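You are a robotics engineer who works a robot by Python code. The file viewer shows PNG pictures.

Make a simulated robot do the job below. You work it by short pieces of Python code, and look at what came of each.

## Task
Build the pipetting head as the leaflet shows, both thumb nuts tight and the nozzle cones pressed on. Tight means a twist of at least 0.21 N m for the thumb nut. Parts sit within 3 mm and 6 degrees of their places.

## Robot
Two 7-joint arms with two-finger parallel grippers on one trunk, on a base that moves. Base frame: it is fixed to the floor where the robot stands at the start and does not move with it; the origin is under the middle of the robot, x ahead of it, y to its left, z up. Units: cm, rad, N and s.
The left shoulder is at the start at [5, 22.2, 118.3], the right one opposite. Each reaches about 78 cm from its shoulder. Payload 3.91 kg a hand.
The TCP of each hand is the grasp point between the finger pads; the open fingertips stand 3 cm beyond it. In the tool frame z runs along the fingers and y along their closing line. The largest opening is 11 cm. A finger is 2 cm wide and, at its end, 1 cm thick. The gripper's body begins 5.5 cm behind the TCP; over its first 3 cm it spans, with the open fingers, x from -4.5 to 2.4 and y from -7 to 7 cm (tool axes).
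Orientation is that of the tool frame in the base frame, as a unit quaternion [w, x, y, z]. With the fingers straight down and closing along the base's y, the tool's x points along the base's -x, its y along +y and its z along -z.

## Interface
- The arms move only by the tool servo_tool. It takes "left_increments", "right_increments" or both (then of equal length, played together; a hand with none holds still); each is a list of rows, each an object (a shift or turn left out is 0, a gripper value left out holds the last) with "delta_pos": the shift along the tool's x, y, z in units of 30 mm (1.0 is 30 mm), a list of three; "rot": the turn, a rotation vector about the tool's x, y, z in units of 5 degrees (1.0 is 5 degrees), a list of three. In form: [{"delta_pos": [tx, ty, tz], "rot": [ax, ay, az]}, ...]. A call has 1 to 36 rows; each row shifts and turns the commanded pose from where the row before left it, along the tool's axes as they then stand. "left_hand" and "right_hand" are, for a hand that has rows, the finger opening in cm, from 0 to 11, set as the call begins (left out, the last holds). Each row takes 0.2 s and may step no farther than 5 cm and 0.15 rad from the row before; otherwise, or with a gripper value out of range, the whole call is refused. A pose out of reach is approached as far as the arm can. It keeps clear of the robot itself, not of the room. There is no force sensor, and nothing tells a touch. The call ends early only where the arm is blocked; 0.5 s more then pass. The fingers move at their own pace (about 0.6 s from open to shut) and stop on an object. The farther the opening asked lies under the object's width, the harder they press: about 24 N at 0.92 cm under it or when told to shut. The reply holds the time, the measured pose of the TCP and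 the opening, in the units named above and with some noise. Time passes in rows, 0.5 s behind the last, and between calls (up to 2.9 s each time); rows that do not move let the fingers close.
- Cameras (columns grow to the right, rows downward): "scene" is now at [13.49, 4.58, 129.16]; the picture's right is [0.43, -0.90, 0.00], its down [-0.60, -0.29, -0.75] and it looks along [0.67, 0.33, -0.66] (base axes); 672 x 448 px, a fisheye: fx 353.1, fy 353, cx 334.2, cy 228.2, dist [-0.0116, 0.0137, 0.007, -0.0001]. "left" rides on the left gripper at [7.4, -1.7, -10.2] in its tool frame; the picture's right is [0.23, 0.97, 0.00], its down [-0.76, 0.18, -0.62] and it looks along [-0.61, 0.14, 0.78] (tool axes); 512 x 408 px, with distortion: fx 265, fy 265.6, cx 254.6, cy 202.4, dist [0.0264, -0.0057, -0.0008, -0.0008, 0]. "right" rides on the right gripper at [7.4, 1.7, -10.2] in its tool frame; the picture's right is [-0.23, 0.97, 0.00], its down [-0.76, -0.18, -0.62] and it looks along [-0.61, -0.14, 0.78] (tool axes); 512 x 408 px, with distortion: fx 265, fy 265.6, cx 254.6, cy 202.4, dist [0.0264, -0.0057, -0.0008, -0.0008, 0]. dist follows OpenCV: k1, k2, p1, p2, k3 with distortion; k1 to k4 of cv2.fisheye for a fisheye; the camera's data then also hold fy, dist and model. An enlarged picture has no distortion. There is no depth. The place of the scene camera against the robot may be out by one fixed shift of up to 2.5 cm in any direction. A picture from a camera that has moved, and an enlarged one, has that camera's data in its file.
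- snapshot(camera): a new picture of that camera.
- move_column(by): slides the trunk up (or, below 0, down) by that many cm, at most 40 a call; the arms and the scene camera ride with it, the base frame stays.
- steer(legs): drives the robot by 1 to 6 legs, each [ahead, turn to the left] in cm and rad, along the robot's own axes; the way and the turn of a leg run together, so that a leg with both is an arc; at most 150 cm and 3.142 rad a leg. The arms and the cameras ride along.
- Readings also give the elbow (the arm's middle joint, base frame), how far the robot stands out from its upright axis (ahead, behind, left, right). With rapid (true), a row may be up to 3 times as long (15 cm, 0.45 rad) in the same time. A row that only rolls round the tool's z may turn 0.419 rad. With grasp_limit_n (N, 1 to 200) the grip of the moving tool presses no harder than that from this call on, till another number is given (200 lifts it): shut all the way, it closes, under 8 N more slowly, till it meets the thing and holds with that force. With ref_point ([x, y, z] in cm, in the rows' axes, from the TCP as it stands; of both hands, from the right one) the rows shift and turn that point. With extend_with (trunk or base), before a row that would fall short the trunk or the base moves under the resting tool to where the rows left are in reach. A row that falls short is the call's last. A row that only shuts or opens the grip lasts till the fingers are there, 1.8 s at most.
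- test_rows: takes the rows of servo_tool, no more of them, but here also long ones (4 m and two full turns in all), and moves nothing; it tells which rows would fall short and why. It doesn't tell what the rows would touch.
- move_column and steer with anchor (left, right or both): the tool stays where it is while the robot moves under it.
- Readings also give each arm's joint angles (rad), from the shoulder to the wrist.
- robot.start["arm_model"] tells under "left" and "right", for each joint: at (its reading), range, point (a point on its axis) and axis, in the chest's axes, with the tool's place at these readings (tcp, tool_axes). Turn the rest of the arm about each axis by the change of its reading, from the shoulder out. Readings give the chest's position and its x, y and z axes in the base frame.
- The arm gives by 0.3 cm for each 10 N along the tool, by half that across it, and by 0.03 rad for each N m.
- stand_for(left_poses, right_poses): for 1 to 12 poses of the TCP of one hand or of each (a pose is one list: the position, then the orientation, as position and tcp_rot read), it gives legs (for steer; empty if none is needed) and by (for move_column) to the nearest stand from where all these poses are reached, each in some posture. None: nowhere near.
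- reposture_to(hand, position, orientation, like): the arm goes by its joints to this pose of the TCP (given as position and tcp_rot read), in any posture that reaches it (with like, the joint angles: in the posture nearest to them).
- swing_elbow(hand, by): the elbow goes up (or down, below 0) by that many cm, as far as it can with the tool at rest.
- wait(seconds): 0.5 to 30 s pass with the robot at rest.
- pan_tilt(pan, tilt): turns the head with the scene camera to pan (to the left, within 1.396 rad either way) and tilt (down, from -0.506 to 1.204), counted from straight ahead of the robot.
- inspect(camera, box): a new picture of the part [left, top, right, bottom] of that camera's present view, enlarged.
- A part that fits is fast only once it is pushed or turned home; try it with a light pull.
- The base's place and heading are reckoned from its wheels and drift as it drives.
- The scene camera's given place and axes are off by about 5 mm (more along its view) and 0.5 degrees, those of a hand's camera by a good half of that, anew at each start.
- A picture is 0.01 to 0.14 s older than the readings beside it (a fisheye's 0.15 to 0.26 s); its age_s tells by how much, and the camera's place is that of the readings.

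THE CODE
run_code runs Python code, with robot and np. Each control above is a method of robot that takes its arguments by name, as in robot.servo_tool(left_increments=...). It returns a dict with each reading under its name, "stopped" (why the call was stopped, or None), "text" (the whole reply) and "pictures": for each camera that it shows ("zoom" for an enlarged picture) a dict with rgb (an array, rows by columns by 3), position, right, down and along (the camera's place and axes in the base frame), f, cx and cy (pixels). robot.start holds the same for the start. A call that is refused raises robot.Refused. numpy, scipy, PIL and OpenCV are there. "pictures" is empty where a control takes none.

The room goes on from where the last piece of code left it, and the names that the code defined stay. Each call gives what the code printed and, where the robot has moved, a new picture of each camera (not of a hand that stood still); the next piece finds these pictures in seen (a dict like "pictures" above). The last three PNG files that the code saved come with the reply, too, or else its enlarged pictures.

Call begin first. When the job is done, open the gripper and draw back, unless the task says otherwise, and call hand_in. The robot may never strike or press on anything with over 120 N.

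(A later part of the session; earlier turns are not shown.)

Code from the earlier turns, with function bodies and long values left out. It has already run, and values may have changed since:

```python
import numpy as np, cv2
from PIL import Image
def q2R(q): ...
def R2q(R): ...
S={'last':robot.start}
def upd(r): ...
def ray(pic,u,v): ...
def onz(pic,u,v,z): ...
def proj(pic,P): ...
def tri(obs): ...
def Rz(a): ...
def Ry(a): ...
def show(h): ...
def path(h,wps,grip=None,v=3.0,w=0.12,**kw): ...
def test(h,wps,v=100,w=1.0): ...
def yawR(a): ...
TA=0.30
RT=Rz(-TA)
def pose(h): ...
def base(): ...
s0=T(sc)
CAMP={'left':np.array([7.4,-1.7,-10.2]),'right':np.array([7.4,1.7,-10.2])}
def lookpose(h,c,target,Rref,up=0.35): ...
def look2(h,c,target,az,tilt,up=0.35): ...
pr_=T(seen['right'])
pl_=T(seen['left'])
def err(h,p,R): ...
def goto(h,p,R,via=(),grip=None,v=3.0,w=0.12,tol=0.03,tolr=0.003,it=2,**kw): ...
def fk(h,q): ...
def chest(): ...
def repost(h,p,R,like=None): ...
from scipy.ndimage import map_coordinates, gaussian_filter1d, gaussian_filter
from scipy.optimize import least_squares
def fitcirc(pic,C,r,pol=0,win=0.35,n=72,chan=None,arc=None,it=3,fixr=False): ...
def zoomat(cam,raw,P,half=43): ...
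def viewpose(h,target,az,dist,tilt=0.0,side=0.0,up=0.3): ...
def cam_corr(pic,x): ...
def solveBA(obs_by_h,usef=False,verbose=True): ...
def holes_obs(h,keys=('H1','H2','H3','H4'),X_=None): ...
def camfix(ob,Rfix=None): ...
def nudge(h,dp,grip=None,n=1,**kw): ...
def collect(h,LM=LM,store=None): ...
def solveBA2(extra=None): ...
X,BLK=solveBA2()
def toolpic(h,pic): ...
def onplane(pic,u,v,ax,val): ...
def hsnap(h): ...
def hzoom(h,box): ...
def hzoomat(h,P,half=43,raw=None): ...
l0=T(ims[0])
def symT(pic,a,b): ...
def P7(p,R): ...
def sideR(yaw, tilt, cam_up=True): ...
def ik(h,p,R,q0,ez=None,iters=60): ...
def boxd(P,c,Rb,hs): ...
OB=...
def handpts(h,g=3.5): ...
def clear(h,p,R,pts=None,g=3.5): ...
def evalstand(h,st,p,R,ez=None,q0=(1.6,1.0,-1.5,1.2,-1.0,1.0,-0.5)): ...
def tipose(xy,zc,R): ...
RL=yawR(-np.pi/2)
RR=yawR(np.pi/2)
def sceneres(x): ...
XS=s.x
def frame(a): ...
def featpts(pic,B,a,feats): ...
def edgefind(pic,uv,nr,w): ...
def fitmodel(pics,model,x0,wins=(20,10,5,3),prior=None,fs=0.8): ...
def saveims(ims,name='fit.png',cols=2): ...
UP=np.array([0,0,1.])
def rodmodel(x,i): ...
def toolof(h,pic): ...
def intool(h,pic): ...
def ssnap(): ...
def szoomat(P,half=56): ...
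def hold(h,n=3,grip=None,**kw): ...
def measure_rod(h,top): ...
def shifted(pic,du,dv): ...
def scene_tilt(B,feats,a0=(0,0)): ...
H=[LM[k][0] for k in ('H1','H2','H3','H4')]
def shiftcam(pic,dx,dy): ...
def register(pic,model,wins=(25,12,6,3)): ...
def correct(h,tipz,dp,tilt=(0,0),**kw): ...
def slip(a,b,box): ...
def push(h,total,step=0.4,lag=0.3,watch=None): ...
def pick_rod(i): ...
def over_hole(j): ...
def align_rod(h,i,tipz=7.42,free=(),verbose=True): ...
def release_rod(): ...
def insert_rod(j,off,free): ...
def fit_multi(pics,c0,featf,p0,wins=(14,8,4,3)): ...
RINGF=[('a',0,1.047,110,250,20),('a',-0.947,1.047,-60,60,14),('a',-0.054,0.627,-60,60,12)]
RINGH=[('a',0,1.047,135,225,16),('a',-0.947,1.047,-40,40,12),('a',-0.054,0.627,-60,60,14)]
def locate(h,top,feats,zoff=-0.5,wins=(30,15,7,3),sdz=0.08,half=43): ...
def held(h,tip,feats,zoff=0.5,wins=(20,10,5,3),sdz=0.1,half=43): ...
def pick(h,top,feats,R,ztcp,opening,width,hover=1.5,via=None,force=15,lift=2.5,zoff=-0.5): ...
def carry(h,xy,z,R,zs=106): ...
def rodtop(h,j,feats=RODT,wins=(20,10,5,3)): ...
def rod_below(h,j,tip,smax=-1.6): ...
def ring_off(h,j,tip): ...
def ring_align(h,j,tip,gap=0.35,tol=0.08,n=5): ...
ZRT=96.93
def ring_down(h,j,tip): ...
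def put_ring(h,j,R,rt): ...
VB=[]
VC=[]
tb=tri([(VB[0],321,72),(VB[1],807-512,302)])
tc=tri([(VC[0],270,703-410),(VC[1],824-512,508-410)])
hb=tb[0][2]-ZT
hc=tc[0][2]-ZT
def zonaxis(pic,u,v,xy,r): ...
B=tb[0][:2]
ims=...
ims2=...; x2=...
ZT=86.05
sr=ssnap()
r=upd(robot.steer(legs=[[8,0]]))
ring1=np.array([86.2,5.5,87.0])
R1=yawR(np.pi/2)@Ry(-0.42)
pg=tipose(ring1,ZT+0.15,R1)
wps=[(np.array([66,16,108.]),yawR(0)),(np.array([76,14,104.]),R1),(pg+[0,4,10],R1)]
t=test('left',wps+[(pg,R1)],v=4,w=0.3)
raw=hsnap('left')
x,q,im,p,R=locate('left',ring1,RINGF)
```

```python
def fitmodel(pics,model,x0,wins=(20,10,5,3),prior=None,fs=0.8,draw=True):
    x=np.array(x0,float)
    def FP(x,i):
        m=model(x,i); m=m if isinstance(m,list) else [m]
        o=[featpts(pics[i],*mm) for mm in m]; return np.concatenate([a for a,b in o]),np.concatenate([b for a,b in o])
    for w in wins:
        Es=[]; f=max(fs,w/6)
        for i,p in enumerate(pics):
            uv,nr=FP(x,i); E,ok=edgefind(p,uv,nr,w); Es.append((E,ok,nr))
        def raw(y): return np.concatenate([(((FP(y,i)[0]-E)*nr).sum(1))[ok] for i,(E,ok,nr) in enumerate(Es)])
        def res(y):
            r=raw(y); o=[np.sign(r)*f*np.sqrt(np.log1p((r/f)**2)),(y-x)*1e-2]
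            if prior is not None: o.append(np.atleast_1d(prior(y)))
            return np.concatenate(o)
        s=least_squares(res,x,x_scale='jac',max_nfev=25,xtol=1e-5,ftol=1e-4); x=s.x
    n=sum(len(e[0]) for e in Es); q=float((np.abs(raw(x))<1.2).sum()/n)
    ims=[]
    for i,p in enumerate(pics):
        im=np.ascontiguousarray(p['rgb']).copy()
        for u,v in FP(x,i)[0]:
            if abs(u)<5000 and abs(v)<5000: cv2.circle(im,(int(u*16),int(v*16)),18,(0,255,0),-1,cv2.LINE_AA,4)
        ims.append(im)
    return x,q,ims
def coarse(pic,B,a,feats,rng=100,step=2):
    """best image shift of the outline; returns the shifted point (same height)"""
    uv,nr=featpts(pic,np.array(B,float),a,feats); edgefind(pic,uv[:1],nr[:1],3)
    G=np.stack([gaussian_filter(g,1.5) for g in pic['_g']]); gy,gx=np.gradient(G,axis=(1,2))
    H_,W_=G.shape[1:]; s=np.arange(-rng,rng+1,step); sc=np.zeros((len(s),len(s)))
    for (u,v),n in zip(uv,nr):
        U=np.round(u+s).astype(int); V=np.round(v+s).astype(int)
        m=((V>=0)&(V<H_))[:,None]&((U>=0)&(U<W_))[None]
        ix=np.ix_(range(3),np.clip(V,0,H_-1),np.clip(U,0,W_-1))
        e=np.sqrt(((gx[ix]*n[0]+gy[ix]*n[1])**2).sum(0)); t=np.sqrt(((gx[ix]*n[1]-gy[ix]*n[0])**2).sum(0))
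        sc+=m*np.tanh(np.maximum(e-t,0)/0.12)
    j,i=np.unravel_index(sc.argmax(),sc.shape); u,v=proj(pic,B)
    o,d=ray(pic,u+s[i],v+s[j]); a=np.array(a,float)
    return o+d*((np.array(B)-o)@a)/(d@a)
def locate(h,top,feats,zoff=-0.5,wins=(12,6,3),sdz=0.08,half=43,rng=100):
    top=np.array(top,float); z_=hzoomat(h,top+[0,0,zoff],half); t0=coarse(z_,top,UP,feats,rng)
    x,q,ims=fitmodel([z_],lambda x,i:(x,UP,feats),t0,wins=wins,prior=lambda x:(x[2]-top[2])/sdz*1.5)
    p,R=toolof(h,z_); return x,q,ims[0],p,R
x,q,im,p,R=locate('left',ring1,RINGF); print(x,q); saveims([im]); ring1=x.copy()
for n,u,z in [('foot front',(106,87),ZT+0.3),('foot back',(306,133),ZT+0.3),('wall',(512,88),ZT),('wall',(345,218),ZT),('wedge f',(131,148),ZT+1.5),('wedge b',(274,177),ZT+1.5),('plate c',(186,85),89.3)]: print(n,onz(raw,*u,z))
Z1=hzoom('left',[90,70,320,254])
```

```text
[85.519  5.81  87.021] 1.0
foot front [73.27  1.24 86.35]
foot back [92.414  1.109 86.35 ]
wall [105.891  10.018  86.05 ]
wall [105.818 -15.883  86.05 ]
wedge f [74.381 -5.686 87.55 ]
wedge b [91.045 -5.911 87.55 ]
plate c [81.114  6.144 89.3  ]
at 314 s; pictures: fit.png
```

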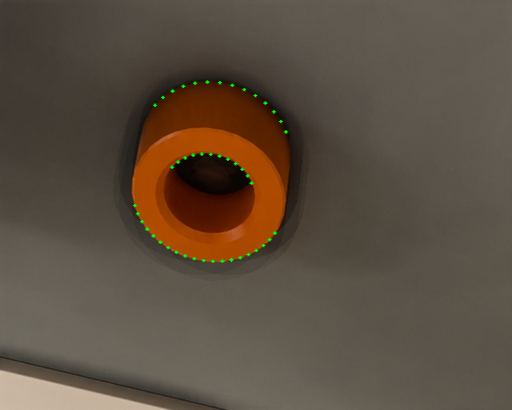

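```python
sr=ssnap()
print(tri([(raw,186,85),(sr,228,256)]),tri([(raw,159,61),(sr,218,264)]))
pg=tipose(ring1,ZT+0.17,R1); print(pg)
goto('left',pg+[0,1.0,4.5],R1,grip=3.2,v=1.0,it=0); show('left')
x,q,im,p,R=locate('left',ring1,RINGF); print(x,q,p)
saveims([im,szoomat(ring1+[0,0,2])['rgb'][130:540,80:592],Z1['rgb']])
```

```text
(array([81.014,  5.259, 88.462]), [0.15457742790133278, 0.1545774279013513]) (array([79.165,  6.69 , 88.409]), [0.19815643970305852, 0.1981564397030466])
[85.519  6.079 89.276]
left [85.479  7.075 93.76 ] z [-0.001 -0.414 -0.91 ] x [ 0.     0.91  -0.414] grip 3.18 q [1.475, 0.637, -1.658, 1.087, -1.168, 1.239, 1.922] t 316.2
[85.509  5.804 87.06 ] 1.0 [85.48   7.137 93.783]
at 316 s; pictures: scene, left, fit.png
```

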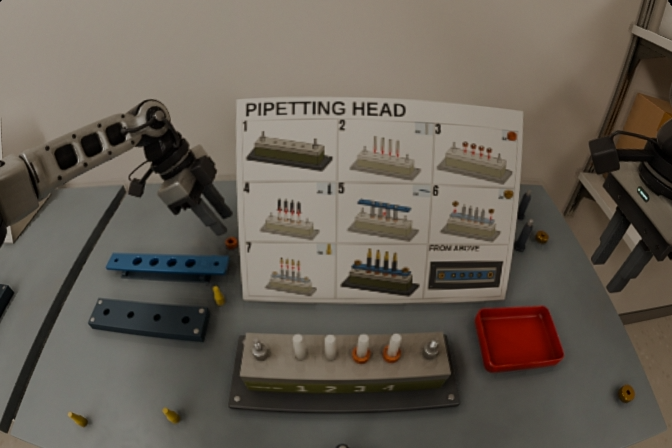

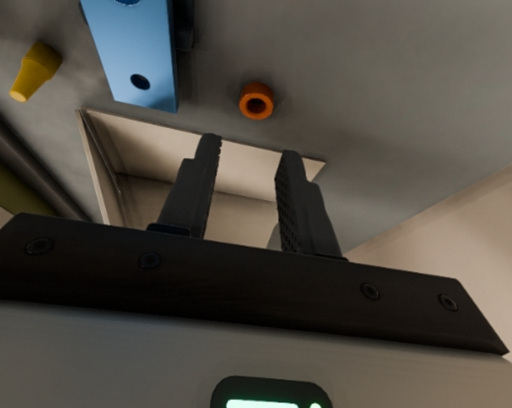

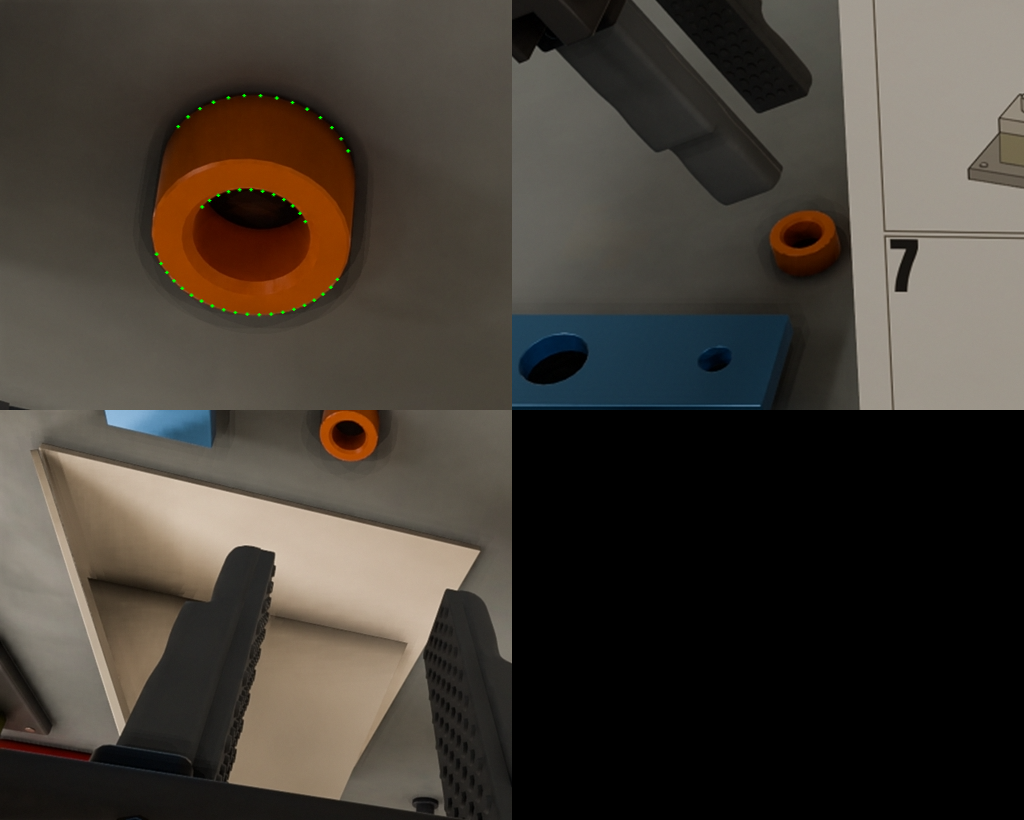

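```python
def tilt_target(axis_xy,ztab,R,zc=0.17,inset=0.35):
    k=np.array([-1.0,0,2.9]) if R[2,0]>0 else np.array([1.0,0,2.9])
    e=R@np.array([-k[0],0,0]); e[2]=0; e/=np.linalg.norm(e)   # level direction from the low corner towards the other
    return np.r_[axis_xy[:2],ztab+zc]-inset*e-R@k
tg=tilt_target(x,x[2]-1.0,R1); print(tg,tg-p)
nudge('left',tg-p+[0,0,2.0],n=3); nudge('left',[0,0,-1.3],n=3)
x,q,im,p,R=locate('left',x,RINGF,rng=30); print(x,q,p); tg=tilt_target(x,x[2]-1.0,R1); print(tg-p)
assert q>0.6 and np.linalg.norm(tg-p)<1.2
nudge('left',tg-p,n=2); hold('left',5,grip=0,grasp_limit_n=15); show('left')
zg=pose('left')[0][2]
nudge('left',[0,0,2.5],n=3); nudge('left',[0,4,6],n=4)
saveims([im,hzoom('left',[207,125,293,194])['rgb']])
```

```text
[85.509  6.424 89.285] [ 0.029 -0.714 -4.497]
[85.593  5.764 87.06 ] 0.9347826086956522 [85.575  6.277 89.878]
[ 0.019  0.106 -0.592]
left [85.572  6.429 89.31 ] z [-0.001 -0.414 -0.91 ] x [ 0.002  0.91  -0.414] grip 2.02 q [1.393, 0.595, -1.665, 1.031, -1.182, 1.169, 1.881] t 320.6
at 323 s; pictures: scene, left, fit.png
```

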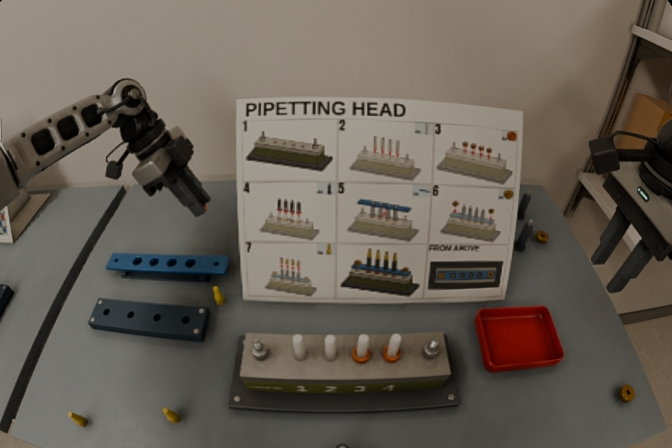

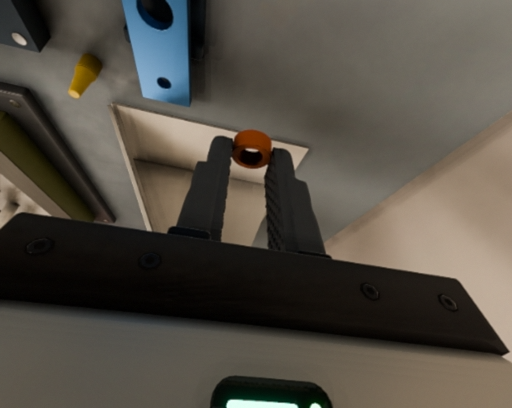

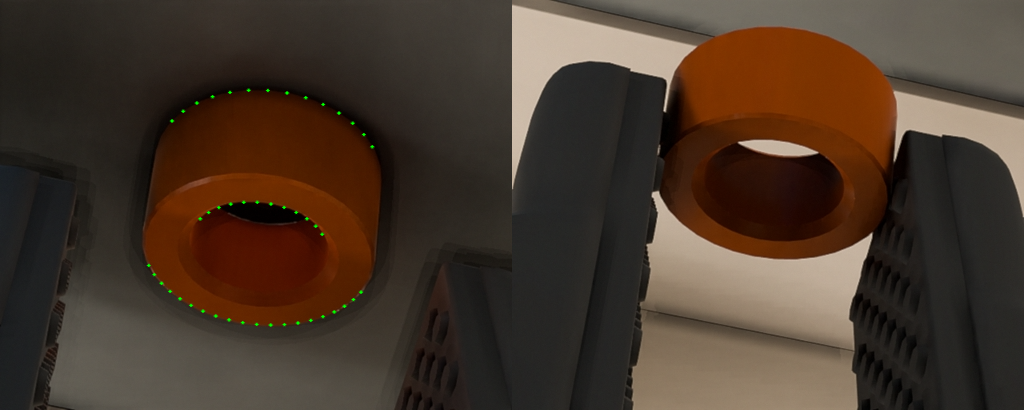

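```python
wps=[(np.array([78,13,100.]),R1),(np.array([60,15,99.]),R1),(np.array([60,15,zg+1.2]),R1)]
t=test('left',wps,v=4,w=0.3); print(t); assert 'every' in t
path('left',wps[:2],v=2); goto('left',wps[2][0],R1,v=1.0,it=0); show('left')
def setdown(h,zg,opening,extra=0.05,up=4):
    p=pose(h)[0]; nudge(h,[0,0,zg+0.4-p[2]],n=3)
    p=pose(h)[0]; nudge(h,[0,0,zg-extra-p[2]],n=3); show(h)
    w=S['last'][h+'_grip_width']
    hold(h,2,grip=w+0.5); hold(h,2,grip=opening)
    nudge(h,[0,0,1.0],n=3); nudge(h,[0,0,up-1.0],n=3)
setdown('left',zg,3.6)
x,q,im,p,R=locate('left',[60,14.35,87.05],RINGF); print(x,q); ring1=x.copy(); saveims([im])
```

```text
every row is in reach
left [60.102 14.915 90.52 ] z [-0.001 -0.406 -0.914] x [ 0.005  0.914 -0.406] grip 2.02 q [1.393, 1.497, -1.782, 2.173, -1.44, 1.009, 2.124] t 328.4
left [60.029 14.948 89.47 ] z [-0.001 -0.406 -0.914] x [ 0.005  0.914 -0.406] grip 2.02 q [1.367, 1.487, -1.796, 2.157, -1.456, 0.976, 2.114] t 330.1
[60.026 14.395 87.043] 0.8913043478260869
at 334 s; pictures: scene, left, fit.png
```

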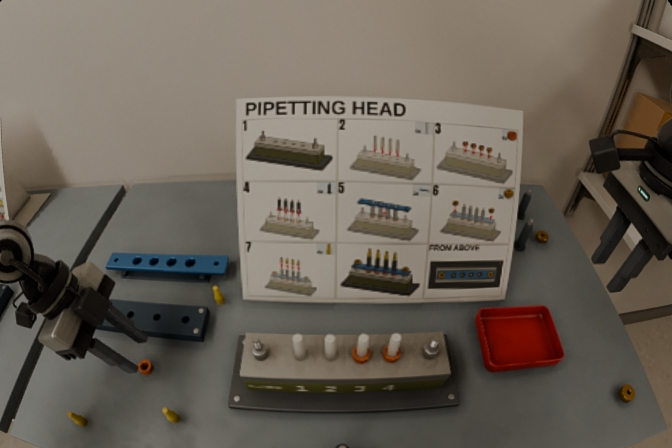

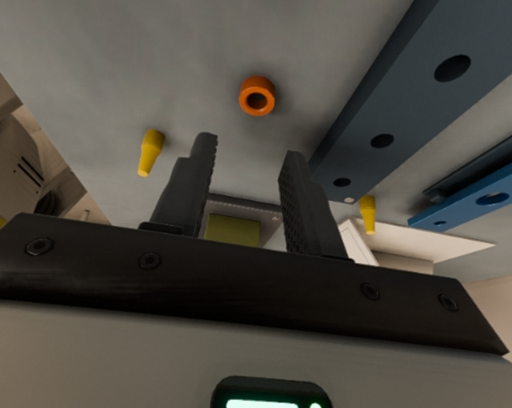

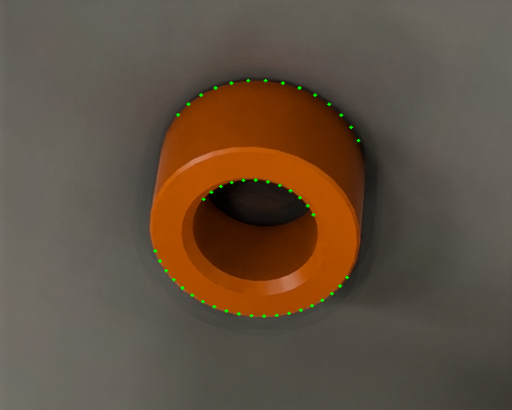

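```python
path('left',[(np.array([60,15,100.]),R1),(np.array([60,13,105.]),yawR(0)),(np.array([60,8,106.]),RL)],v=2)
goto('left',[60.8,-16,104.5],RL,via=[(np.array([60.8,-8,106.]),RL)],grip=9,it=0); show('left')
def reg_block(h,ztop,feats,js=(0,1,2,3),zoff=-1.0,rng=90):
    global H
    pts=[];ims=[]
    for j in js:
        x,q,im,p,R=locate(h,np.r_[H[j][:2],ztop],feats,zoff=zoff,rng=rng,sdz=0.03); print(j,x,round(q,2)); ims.append(im)
        if q>0.6: pts.append((j,x))
    saveims(ims)
    s_=np.array([(1.5-j)*3.6 for j,x in pts]); P=np.array([x for j,x in pts])
    a=-np.polyfit(s_,P[:,0],1)[0] if len(pts)>2 else 0.0
    u=np.array([-np.sin(a),np.cos(a),0]); c=(P-s_[:,None]*u).mean(0)
    H=[np.r_[(c+(1.5-j)*3.6*u)[:2],92.33] for j in range(4)]; print('centre',c,'angle',a)
    return c,a
H=[h_+[-0.5,0.3,0] for h_ in H]
BC,BA=reg_block('left',ZRT,[('s',-3.0,-0.6,0.6,0.6,12),('a',0,0.468,0,350,30)])
```

```text
left [ 60.896 -16.189 104.4  ] z [-0.003  0.    -1.   ] x [ 0.004 -1.    -0.   ] grip 9.03 q [1.672, 0.164, -1.494, 1.895, -1.443, 1.628, 0.173] t 343.0
0 [61.074 -8.54  96.93 ] 0.83
1 [ 61.055 -12.054  96.932] 0.63
2 [ 61.102 -15.765  96.938] 0.54
3 [ 61.097 -19.4    96.924] 0.63
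centre [ 61.077 -13.931  96.929] angle 0.0026257304272782763
at 343 s; pictures: scene, left, fit.png
```

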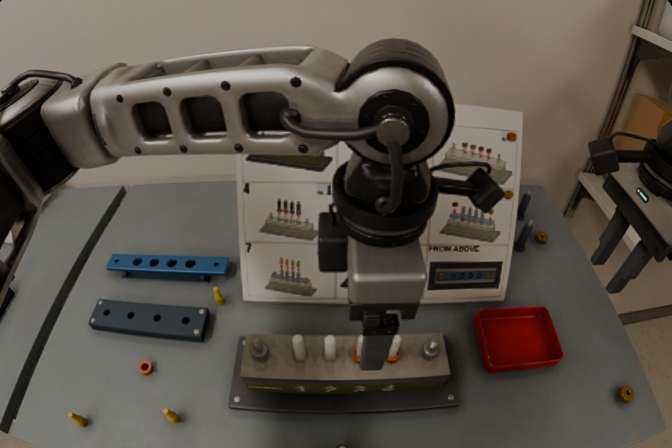

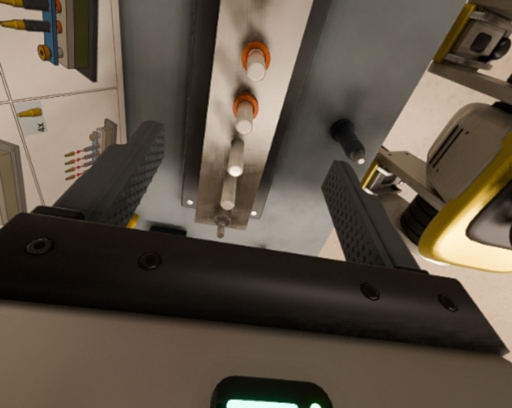

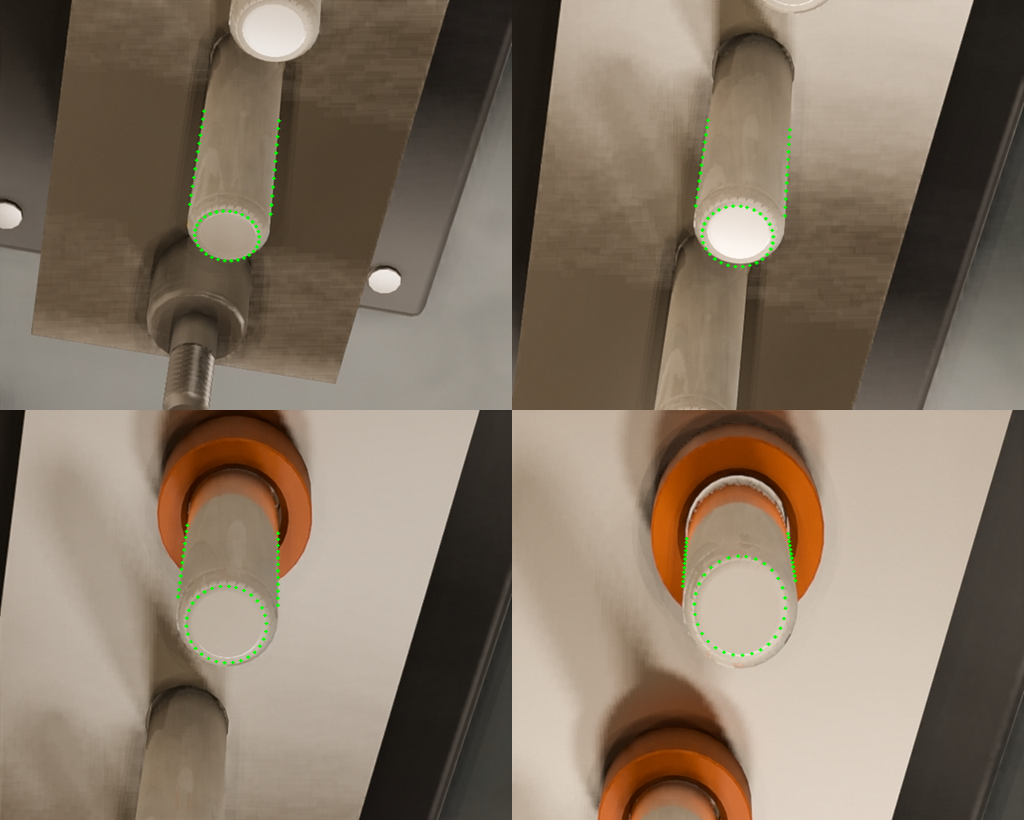

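```python
goto('left',[60,14.4,102],RL,via=[(np.array([60.8,-8,106.]),RL),(np.array([60,10,105.]),RL)],it=0)
pick('left',[ring1[0],ring1[1],87.05],RINGF,RL,89.2,3.8,2.0)
RT_,q,im=held('left',[0,0,2.15],RINGH); print(RT_,q); saveims([im],'held.png')
assert q>0.6
put_ring('left',0,RL,RT_)
goto('left',[56,10,110],RL,via=[(np.array([61,-8.5,106]),RL)],it=0)
sz=szoomat([61.2,-14.1,94.5],66); saveims([sz['rgb']],'a.png')
```

```text
part [60.082 14.417 87.033] 1.0 tool [59.987 14.396 95.571]
part [59.969 14.417 87.038] 0.85 tool [59.955 14.489 91.572]
part [60.11  14.544 87.112] 0.83 tool [60.183 14.556 89.945]
left [60.101 14.371 89.24 ] z [ 0.002 -0.003 -1.   ] x [ 0.004 -1.     0.003] grip 1.98 q [1.258, 1.281, -1.646, 2.274, -1.888, 1.342, -0.534] t 354.3
[-0.052  0.011  2.122] 0.6904761904761905
left [ 61.035  -8.633 100.83 ] z [ 0.004  0.001 -1.   ] x [-0.003 -1.    -0.001] grip 1.98 q [1.606, 0.436, -1.555, 2.108, -1.531, 1.581, 0.096] t 360.0
off [0.001 0.21  0.758] 0.85 [61.129 -8.547 -0.002]
off [-0.015  0.012  0.512] 0.84 [61.188 -8.742 -0.001]
left [61.128 -8.703 98.89 ] z [-0.004 -0.001 -1.   ] x [-0.002 -1.     0.001] grip 1.98 q [1.567, 0.429, -1.59, 2.1, -1.58, 1.555, 0.099] t 362.4
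[-0.057  0.012  2.126] 1.0
left [61.149 -8.804 95.95 ] z [-0.002 -0.001 -1.   ] x [-0.002 -1.     0.001] grip 1.98 q [1.515, 0.428, -1.641, 2.091, -1.66, 1.515, 0.098] t 364.4
0.3 [61.142 -8.76  95.73 ] lag 0.08 1.98 
0.6 [61.253 -8.773 95.46 ] lag 0.11 1.98
at 371 s; pictures: scene, left, fit.png, held.png, a.png
```

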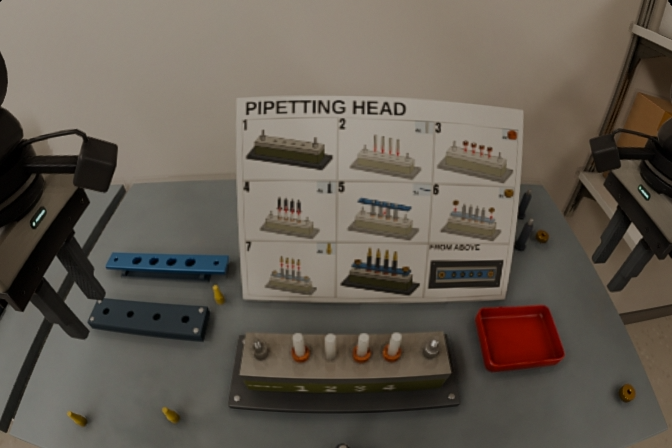

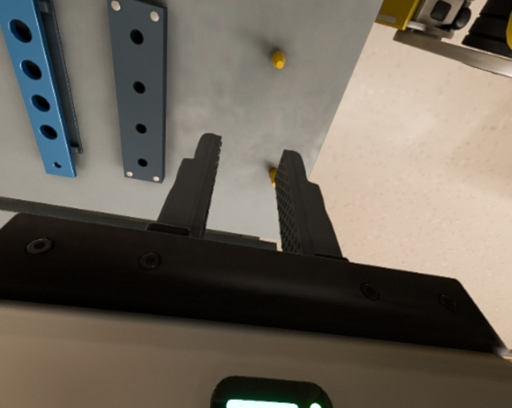

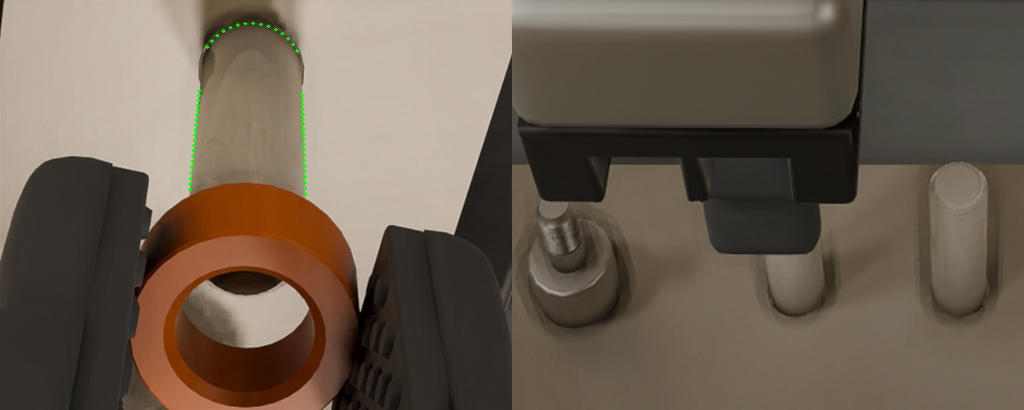

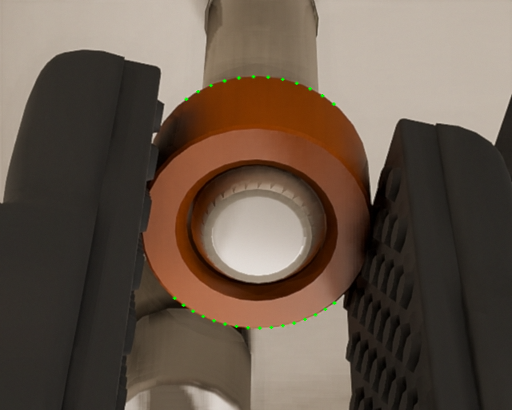

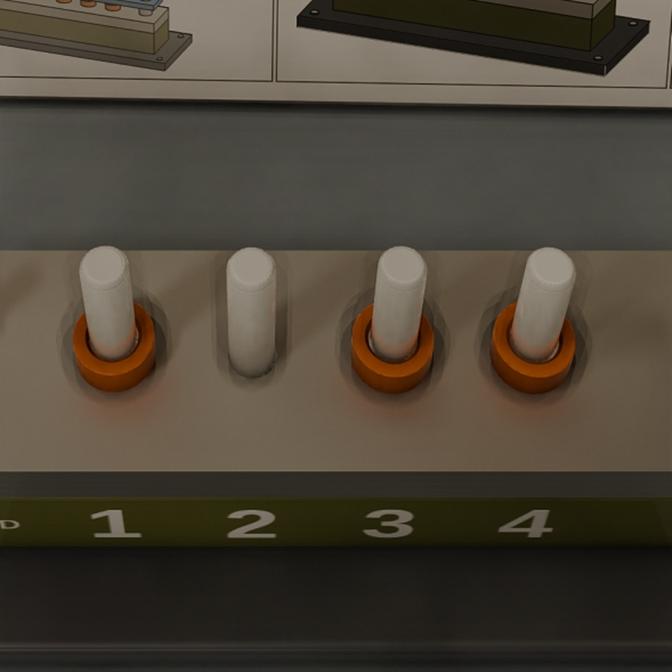

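```python
a=cam_corr(pr_,X['right']); b=cam_corr(pl_,X['left'])
print('right edge',[onplane(a,*u,1,-40.7) for u in [(205,247),(150,130),(86,0)]])
print('left edge',[onplane(b,*u,1,1.1) for u in [(294,247),(350,125),(408,0)]])
print('foot',onz(a,272,136,ZT+0.3),onz(b,233,129,ZT+0.3), 'pad',onz(a,224,124,ZT+1),onz(b,283,117,ZT+1),tri([(b,283,117),(raw,274,177)]))
print('wall',onz(a,512,75,ZT),onz(a,100,10,ZT),onz(b,0,76,ZT),onz(b,400,8,ZT))
print('leg',onz(cam_corr(s0,XS),505,441,0),onz(cam_corr(l0,XS),318,372,0))
for nm,uv,z in [('cone4',(187,66),ZT+0.3),('ring4',(225,52),ZT+1),('barrel4',(257,72),ZT+0.3),('barrel2',(297,199),ZT+0.3),('nut2',(345,204),ZT+1.6)]: print(nm,onz(a,*uv,z))
sr=ssnap(); print(onz(sr,519,246,ZT+0.3),onz(sr,542,235,ZT+1.6))
Image.fromarray(a['rgb']).resize((1024,816),Image.BICUBIC).save('a.png')
```

```text
right edge [array([ 73.789, -40.7  ,  88.712]), array([ 83.445, -40.7  , 104.59 ]), array([ 87.749, -40.7  , 111.893])]
left edge [array([73.384,  1.1  , 86.641]), array([ 83.708,   1.1  , 104.372]), array([ 87.914,   1.1  , 111.621])]
foot [ 91.712 -41.058  86.35 ] [92.399  1.073 86.35 ] pad [ 90.808 -33.05   87.05 ] [91.391 -7.407 87.05 ] (array([91.68 , -8.371, 85.876]), [0.05888885016424458, 0.05888885016427304])
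wall [106.207 -63.532  86.05 ] [105.881  13.32   86.05 ] [105.751  23.151  86.05 ] [106.088 -52.573  86.05 ]
leg [ 49.851 -61.048   0.   ] [ 50.143 -62.93    0.   ]
cone4 [ 98.415 -19.643  86.35 ]
ring4 [101.897 -26.821  87.05 ]
barrel4 [100.288 -33.758  86.35 ]
barrel2 [ 84.97  -48.519  86.35 ]
nut2 [ 86.589 -54.399  87.65 ]
[ 85.239 -48.886  86.35 ] [ 86.952 -54.826  87.65 ]
at 371 s; pictures: a.png
```

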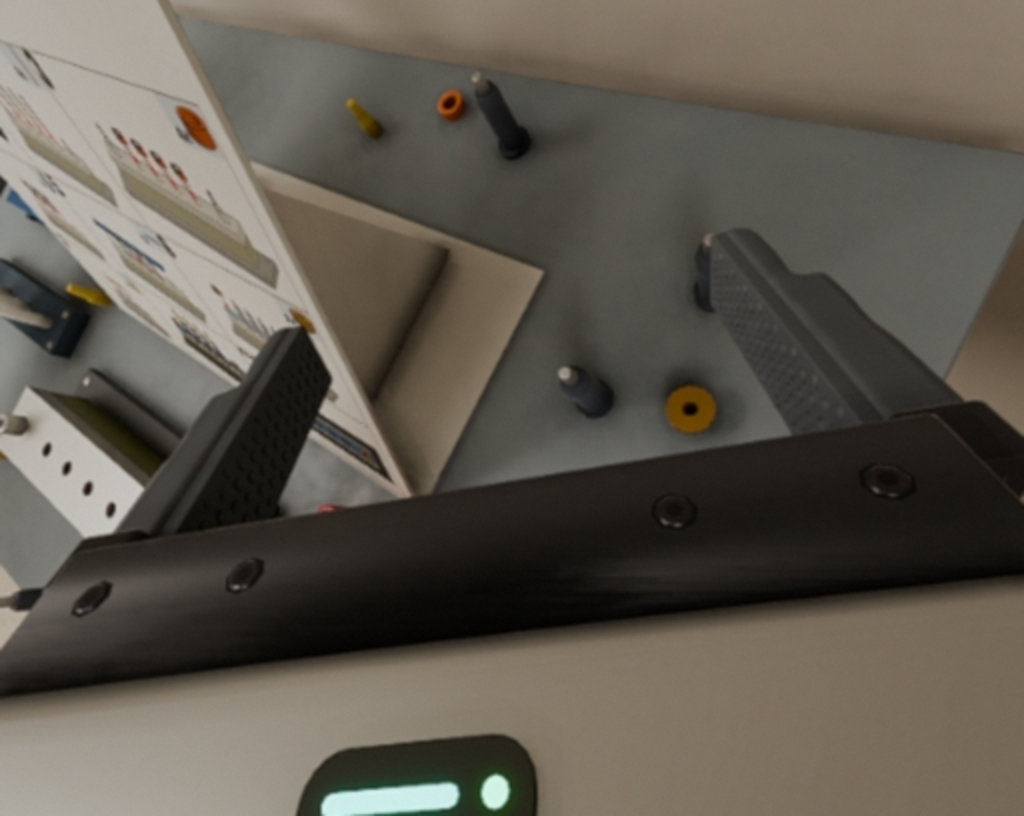

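```python
def setOB(dd=0,dl=0):
    global OB
    o=np.array([dd,dl,0]); LB=np.array([73.2,-19.9,ZT+0.1])+o; LT=np.array([88.8,-19.9,113.2])+o; u_=(LT-LB)/np.linalg.norm(LT-LB)
    OB={'leaf':((LB+LT)/2,np.stack([u_,[0,1,0],np.cross(u_,[0,1,0])],1),np.array([np.linalg.norm(LT-LB)/2,21.1,0.35])),
    'foot':(np.array([82.8,-19.9,ZT+0.15])+o,np.eye(3),np.array([9.7,21.1,0.2])),
    'wedge':(np.array([83,-20,ZT+0.5])+o,np.eye(3),np.array([8.4,13.8,0.6])),
    'wall':(np.array([115.9,0,100])+o,np.eye(3),np.array([10,300,100])),
    'shelf':(np.array([93,-124,120])+o,np.eye(3),np.array([15,50,40])),
    'tray':(np.array([65.5,-40.5,ZT+1.3])+o,np.eye(3),np.array([5.8,6.8,1.3]))}
setOB()
def handpts(h,g=3.5):
    P=[];r=[]
    for x in (-4.5,2.4):
        for y in np.linspace(-7,7,5):
            for z in (-5.5,-8.5,-12): P.append([x,y*(1 if z>-10 else 0.8),z]); r.append(0)
    for s in (-1,1):
        for z,t in ((2.5,1),(0,1.6),(-3,2)):
            for x in (-1,1): P.append([x,s*(g/2+t),z]); r.append(0)
    P+=[[7.9,CAMP[h][1],-11.3],[4,CAMP[h][1],-14],[-1,0,-14],[0,0,-19]]; r+=[2.8,1.5,4.8,4.7]
    return np.array(P),np.array(r)
SA=np.linspace(0,1,9)[:,None]; RA=np.r_[np.full(9,5.8),np.linspace(5.5,3.7,9)]
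def armclear(S_,E,W):
    A=np.r_[S_+(E-S_)*SA,E+(W-E)*SA]
    out={k:float((boxd(A,*o)-RA).min()) for k,o in OB.items()}; out['table']=float((A[:,2]-RA-ZT).min()); return out
def clear(h,p,R,pts=None,g=3.5):
    P,r=handpts(h,g); P=p+P@R.T
    out={k:float((boxd(P,*o)-r).min()) for k,o in OB.items()}
    out['table']=float(min((P[:30,2]-ZT).min(),(P[-4:,2]-r[-4:]-ZT).min()))
    if pts is not None:
        ac=armclear(pts[1],pts[3],pts[5]); out={k:min(out[k],ac[k]) for k in out}
    return out
def elbows(S_,W,n=24):
    v=W-S_; D=np.linalg.norm(v)
    if D>57.6: return []
    v/=D; x=(D*D+29.8**2-28.9**2)/(2*D); rr=np.sqrt(29.8**2-x*x); up=UP-v*v[2]; up/=np.linalg.norm(up); sd=np.cross(v,up)
    return [(ph,S_+x*v+rr*(np.cos(ph)*up+np.sin(ph)*sd)) for ph in np.radians(np.arange(0,136,15))]
def shoulder(st,h='right'): return np.array([st[0],st[1],st[3]])+Rz(st[2])@np.array([5,-22.22 if h=='right' else 22.22,0])
FAR={'barrel4':([100.3,-33.7],2.8),'ring4':([101.95,-26.7],0.17),'cone4':([98.4,-19.6],0.25)}
def score(cl): return min(cl['leaf'],cl['wall']+1.5,cl['wedge']+1.5,cl['table']+1.5,cl['shelf']-2,cl['tray'])
HANDC={}
for k,(xy,zc) in FAR.items():
    L=[]
    for yaw in np.arange(0.3,1.75,0.1):
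        for tilt in np.arange(0.0,1.16,0.08):
            R=sideR(yaw,tilt+1e-3+0.05*(tilt==0)); p=tilt_target(xy,ZT,R,zc,0.2); cl=clear('right',p,R)
            if score(cl)>1: L.append((yaw,tilt,p,R,cl))
    HANDC[k]=L; print(k,len(L))
def beststand(st,k):
    S_=shoulder(st); best=(-9,)
    for yaw,tilt,p,R,cl in HANDC[k]:
        if score(cl)<=best[0]: continue
        W=p-19*R[:,2]
        for ph,E in elbows(S_,W):
            ac=armclear(S_,E,W); c2={a_:min(cl[a_],ac[a_]) for a_ in cl}; s=score(c2)
            if s>best[0]: best=(round(s,2),round(yaw,2),round(tilt,2),round(np.degrees(ph)),E.round(1),{a_:round(b_,1) for a_,b_ in c2.items()})
    return best
for st in [(27,-45,0.785,118.4),(27,-45,0.785,110),(27,-45,0.785,104),(27,-35,0.785,110),(27,-25,0.785,124),(27,-10,0.785,124),(27,0,0.785,124),(30,-45,0.5,110)]:
    print(st,shoulder(st))
    for k in ('ring4','cone4'): print('   ',k,beststand(st,k))
```

```text
barrel4 59
ring4 44
cone4 127
(27, -45, 0.785, 118.4) [ 46.243 -57.184 118.4  ]
    ring4 (2.34, np.float64(1.0), np.float64(0.96), 75, array([ 75.1, -61. , 112. ]), {'leaf': 2.7, 'foot': 1.8, 'wedge': 1.0, 'wall': 0.8, 'shelf': 7.5, 'tray': 17.0, 'table': 2.1})
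    cone4 (1.15, np.float64(1.4), np.float64(1.12), 120, array([ 72.1, -54.8, 103.7]), {'leaf': 1.4, 'foot': 0.4, 'wedge': -0.3, 'wall': 1.7, 'shelf': 14.3, 'tray': 10.2, 'table': 0.8})
(27, -45, 0.785, 110) [ 46.243 -57.184 110.   ]
    ring4 (2.51, np.float64(0.9), np.float64(0.96), 120, array([ 72.4, -62.4,  96.8]), {'leaf': 2.7, 'foot': 1.8, 'wedge': 1.0, 'wall': 1.4, 'shelf': 7.1, 'tray': 9.2, 'table': 2.1})
    cone4 (1.87, np.float64(1.5), np.float64(1.04), 135, array([ 73.1, -54.3,  97.5]), {'leaf': 2.0, 'foot': 1.1, 'wedge': 0.4, 'wall': 0.9, 'shelf': 14.5, 'tray': 5.6, 'table': 1.5})
(27, -45, 0.785, 104) [ 46.243 -57.184 104.   ]
    ring4 (2.55, np.float64(0.9), np.float64(0.88), 120, array([ 74.1, -61.5,  94.3]), {'leaf': 2.5, 'foot': 2.5, 'wedge': 1.7, 'wall': 1.3, 'shelf': 7.3, 'tray': 8.4, 'table': 2.5})
    cone4 (2.59, np.float64(1.4), np.float64(0.96), 120, array([ 74.9, -56.9,  95.7]), {'leaf': 2.6, 'foot': 1.8, 'wedge': 1.1, 'wall': 1.5, 'shelf': 11.6, 'tray': 6.6, 'table': 2.2})
(27, -35, 0.785, 110) [ 46.243 -47.184 110.   ]
    ring4 (2.34, np.float64(1.0), np.float64(0.96), 75, array([ 72.9, -60.5, 109. ]), {'leaf': 2.6, 'foot': 1.8, 'wedge': 1.0, 'wall': 0.8, 'shelf': 8.6, 'tray': 15.1, 'table': 2.1})
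    cone4 (1.87, np.float64(1.4), np.float64(1.04), 105, array([ 73. , -56.2, 100.4]), {'leaf': 1.9, 'foot': 1.1, 'wedge': 0.4, 'wall': 1.6, 'shelf': 12.7, 'tray': 8.7, 'table': 1.5})
(27, -25, 0.785, 124) [ 46.243 -37.184 124.   ]
    ring4 (1.49, np.float64(1.1), np.float64(1.12), 90, array([ 68.5, -51.2, 110.1]), {'leaf': 1.5, 'foot': 0.3, 'wedge': 0.1, 'wall': 0.6, 'shelf': 18.9, 'tray': 12.8, 'table': 0.7})
    cone4 (-2.3, np.float64(1.3), np.float64(1.12), 90, array([ 69.9, -48.9, 110.1]), {'leaf': -2.3, 'foot': 0.4, 'wedge': -0.3, 'wall': 2.4, 'shelf': 20.6, 'tray': 13.2, 'table': 0.8})
(27, -10, 0.785, 124) [ 46.243 -22.184 124.   ]
    ring4 (-2.75, np.float64(0.9), np.float64(1.04), 75, array([ 65.8, -42. , 113.3]), {'leaf': -2.8, 'foot': 1.0, 'wedge': 0.3, 'wall': 1.5, 'shelf': 27.6, 'tray': 13.7, 'table': 1.4})
    cone4 (-2.2, np.float64(1.1), np.float64(0.08), 0, array([ 75.9, -21.2, 126.9]), {'leaf': -2.2, 'foot': 3.4, 'wedge': 4.3, 'wall': -0.3, 'shelf': 47.0, 'tray': 23.8, 'table': 8.3})
(27, 0, 0.785, 124) [ 46.243 -12.184 124.   ]
    ring4 (-2.87, np.float64(0.8), np.float64(0.56), 90, array([ 67.1, -31.2, 114.5]), {'leaf': -2.9, 'foot': 5.1, 'wedge': 4.3, 'wall': 0.1, 'shelf': 34.7, 'tray': 18.4, 'table': 5.4})
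    cone4 (-2.44, np.float64(1.1), np.float64(0.0), 0, array([ 75.7, -16.5, 125.9]), {'leaf': -2.4, 'foot': 3.4, 'wedge': 4.4, 'wall': -0.5, 'shelf': 47.4, 'tray': 24.1, 'table': 8.5})
(30, -45, 0.5, 110) [ 45.041 -62.103 110.   ]
    ring4 (2.51, np.float64(0.9), np.float64(0.96), 120, array([ 72.3, -62.4,  98. ]), {'leaf': 2.6, 'foot': 1.8, 'wedge': 1.0, 'wall': 1.4, 'shelf': 7.1, 'tray': 9.7, 'table': 2.1})
    cone4 (1.72, np.float64(1.4), np.float64(1.04), 105, array([ 73.2, -56.2, 102.2]), {'leaf': 1.7, 'foot': 1.1, 'wedge': 0.4, 'wall': 1.6, 'shelf': 12.7, 'tray': 10.1, 'table': 1.5})
at 371 s; pictures: none, as the robot has not moved
```

```python
OFF=np.zeros(3)
def T(pic):
    d=dict(pic)
    for k in ('right','down','along'): d[k]=RT@np.array(pic[k],float)
    d['position']=RT@np.array(pic['position'],float)+OFF
    return d
def pose(h):
    r=S['last']; return RT@np.array(r[h+'_position'],float)+OFF, RT@q2R(r[h+'_tcp_rot'])
def base():
    r=S['last']; x,y,hd=r['robot x, y, heading']; return (RT@np.array([x,y,0])+OFF)[:2],hd-TA
def chest():
    r=S['last']; return RT@np.array(r['chest position'])+OFF, RT@np.array(r['chest axes']).T
def repost(h,p,R,like=None):
    a=dict(hand=h,position=[float(x) for x in RT.T@(np.array(p,float)-OFF)],orientation=[float(x) for x in R2q(RT.T@R)])
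    if like is not None: a['like']=[float(x) for x in like]
    return upd(robot.reposture_to(**a))
def rereg(meas,true):
    """shift and turn my table frame so that measured points land on their known places"""
    global RT,OFF,TA
    M=np.array(meas)[:,:2]; Tn=np.array(true)[:,:2]; m=M.mean(0); t=Tn.mean(0); A=M-m; B=Tn-t
    a=np.arctan2((A[:,0]*B[:,1]-A[:,1]*B[:,0]).sum(),(A*B).sum()) if len(M)>1 else 0.0
    Rr=Rz(a); tt=np.r_[t,0]-Rr@np.r_[m,0]
    RT=Rr@RT; OFF=Rr@OFF+tt; TA-=a
    print('turn',round(a,4),'shift at centre',t-m,'resid',(M@Rr[:2,:2].T+tt[:2]-Tn).round(2).tolist())
path('right',[(np.array([56,-40,113.]),RR)]); path('left',[(np.array([55,14,113.]),RL)])
r=upd(robot.steer(legs=[[-14,0],[0,-np.pi/2],[44.5,0],[0,3*np.pi/4],[11,0]])); print(r['text']); print(base())
upd(robot.pan_tilt(pan=-0.55,tilt=0.75))
```

```text
t: 388.2
left_position: [18.04, -12.26, 112.98]
left_tcp_rot: [-0.001, 0.978, -0.209, 0.002]
left_grip_width: 3.22
left_joint angles: [1.782, 1.318, -1.185, 2.386, -1.082, 1.918, -0.403]
left_elbow: [-8.97, -13.45, 121.41]
right_position: [67.59, -33.53, 112.91]
right_tcp_rot: [0.001, 0.206, 0.979, -0.002]
right_grip_width: 3.2
right_joint angles: [1.644, 1.307, -1.056, 2.349, -1.122, 1.963, -0.44]
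right_elbow: [83.37, -54.46, 120.23]
trunk travel left (down, up): [-42.7, 5.5]
robot x, y, heading: [31.5, -46.88, 1.148]
stands out: [32.6, 29.3, 57.0, 57.1]
chest position: [31.53, -46.88, 118.55]
chest axes: [[0.41, 0.9121, 0.0], [-0.9121, 0.41, 0.0], [0.0, 0.0, 1.0]]
head pan, tilt: [0.002, 0.752]
stopped in leg 5: the robot was blocked (the scanner: something stands in the base's way); the commanded pose is now the measured one
(array([ 16.239, -54.095]), 0.8479999999999999)
at 390 s; pictures: scene, right, left
```

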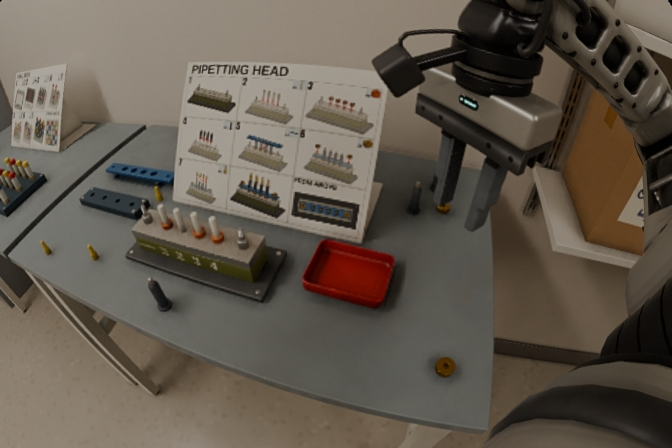

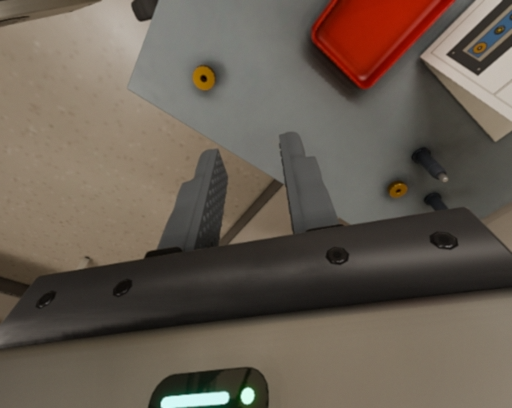

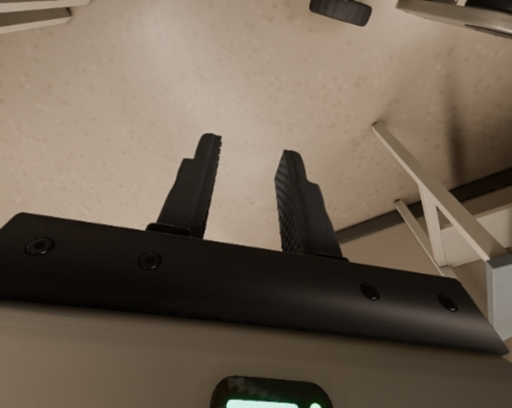

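```python
raw=hsnap('right'); sr=ssnap()
m=[onz(raw,204,78,87.6),onz(raw,128,88,ZT),onz(raw,420,57,ZT+0.2),onz(raw,497,141,ZT+0.3),onz(sr,444,366,87.6),onz(sr,163,305,ZT+0.2),onz(sr,94,259,ZT+0.1)]
t=[[52.17,-57.52],[44.68,-64.39],[73.2,-41.0],[92.2,-41.0],[52.17,-57.52],[49.8,-13.5],[53.37,8.29]]
for x,y in zip(m,t): print(x,y)
rereg(m,t); print(base())
rl=hsnap('left'); print('left leg',onz(rl,375,125,0))
goto('right',[38,-58,108],yawR(np.pi*0.8),it=0); show('right')
```

```text
[ 50.544 -56.67   87.6  ] [52.17, -57.52]
[ 43.033 -64.112  86.05 ] [44.68, -64.39]
[ 70.936 -39.651  86.25 ] [73.2, -41.0]
[ 89.935 -39.64   86.35 ] [92.2, -41.0]
[ 50.304 -56.958  87.6  ] [52.17, -57.52]
[ 47.749 -12.809  86.25 ] [49.8, -13.5]
[51.044  9.239 86.15 ] [53.37, 8.29]
turn -0.0116 shift at centre [ 2.006 -0.863] resid [[0.15, 0.07], [0.05, -0.41], [-0.29, 0.33], [-0.29, 0.12], [-0.09, -0.21], [0.24, -0.06], [0.22, 0.16]]
(array([ 18.052, -54.475]), np.float64(0.8363757165770649))
left leg [-50.226 -47.142   0.   ]
right [ 51.975 -54.119 111.79 ] z [ 0.002 -0.005 -1.   ] x [-0.761  0.649 -0.005] grip 3.2 q [1.658, 1.297, -1.028, 2.512, -1.026, 1.906, -0.286] t 390.4
at 390 s; pictures: scene, right
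```

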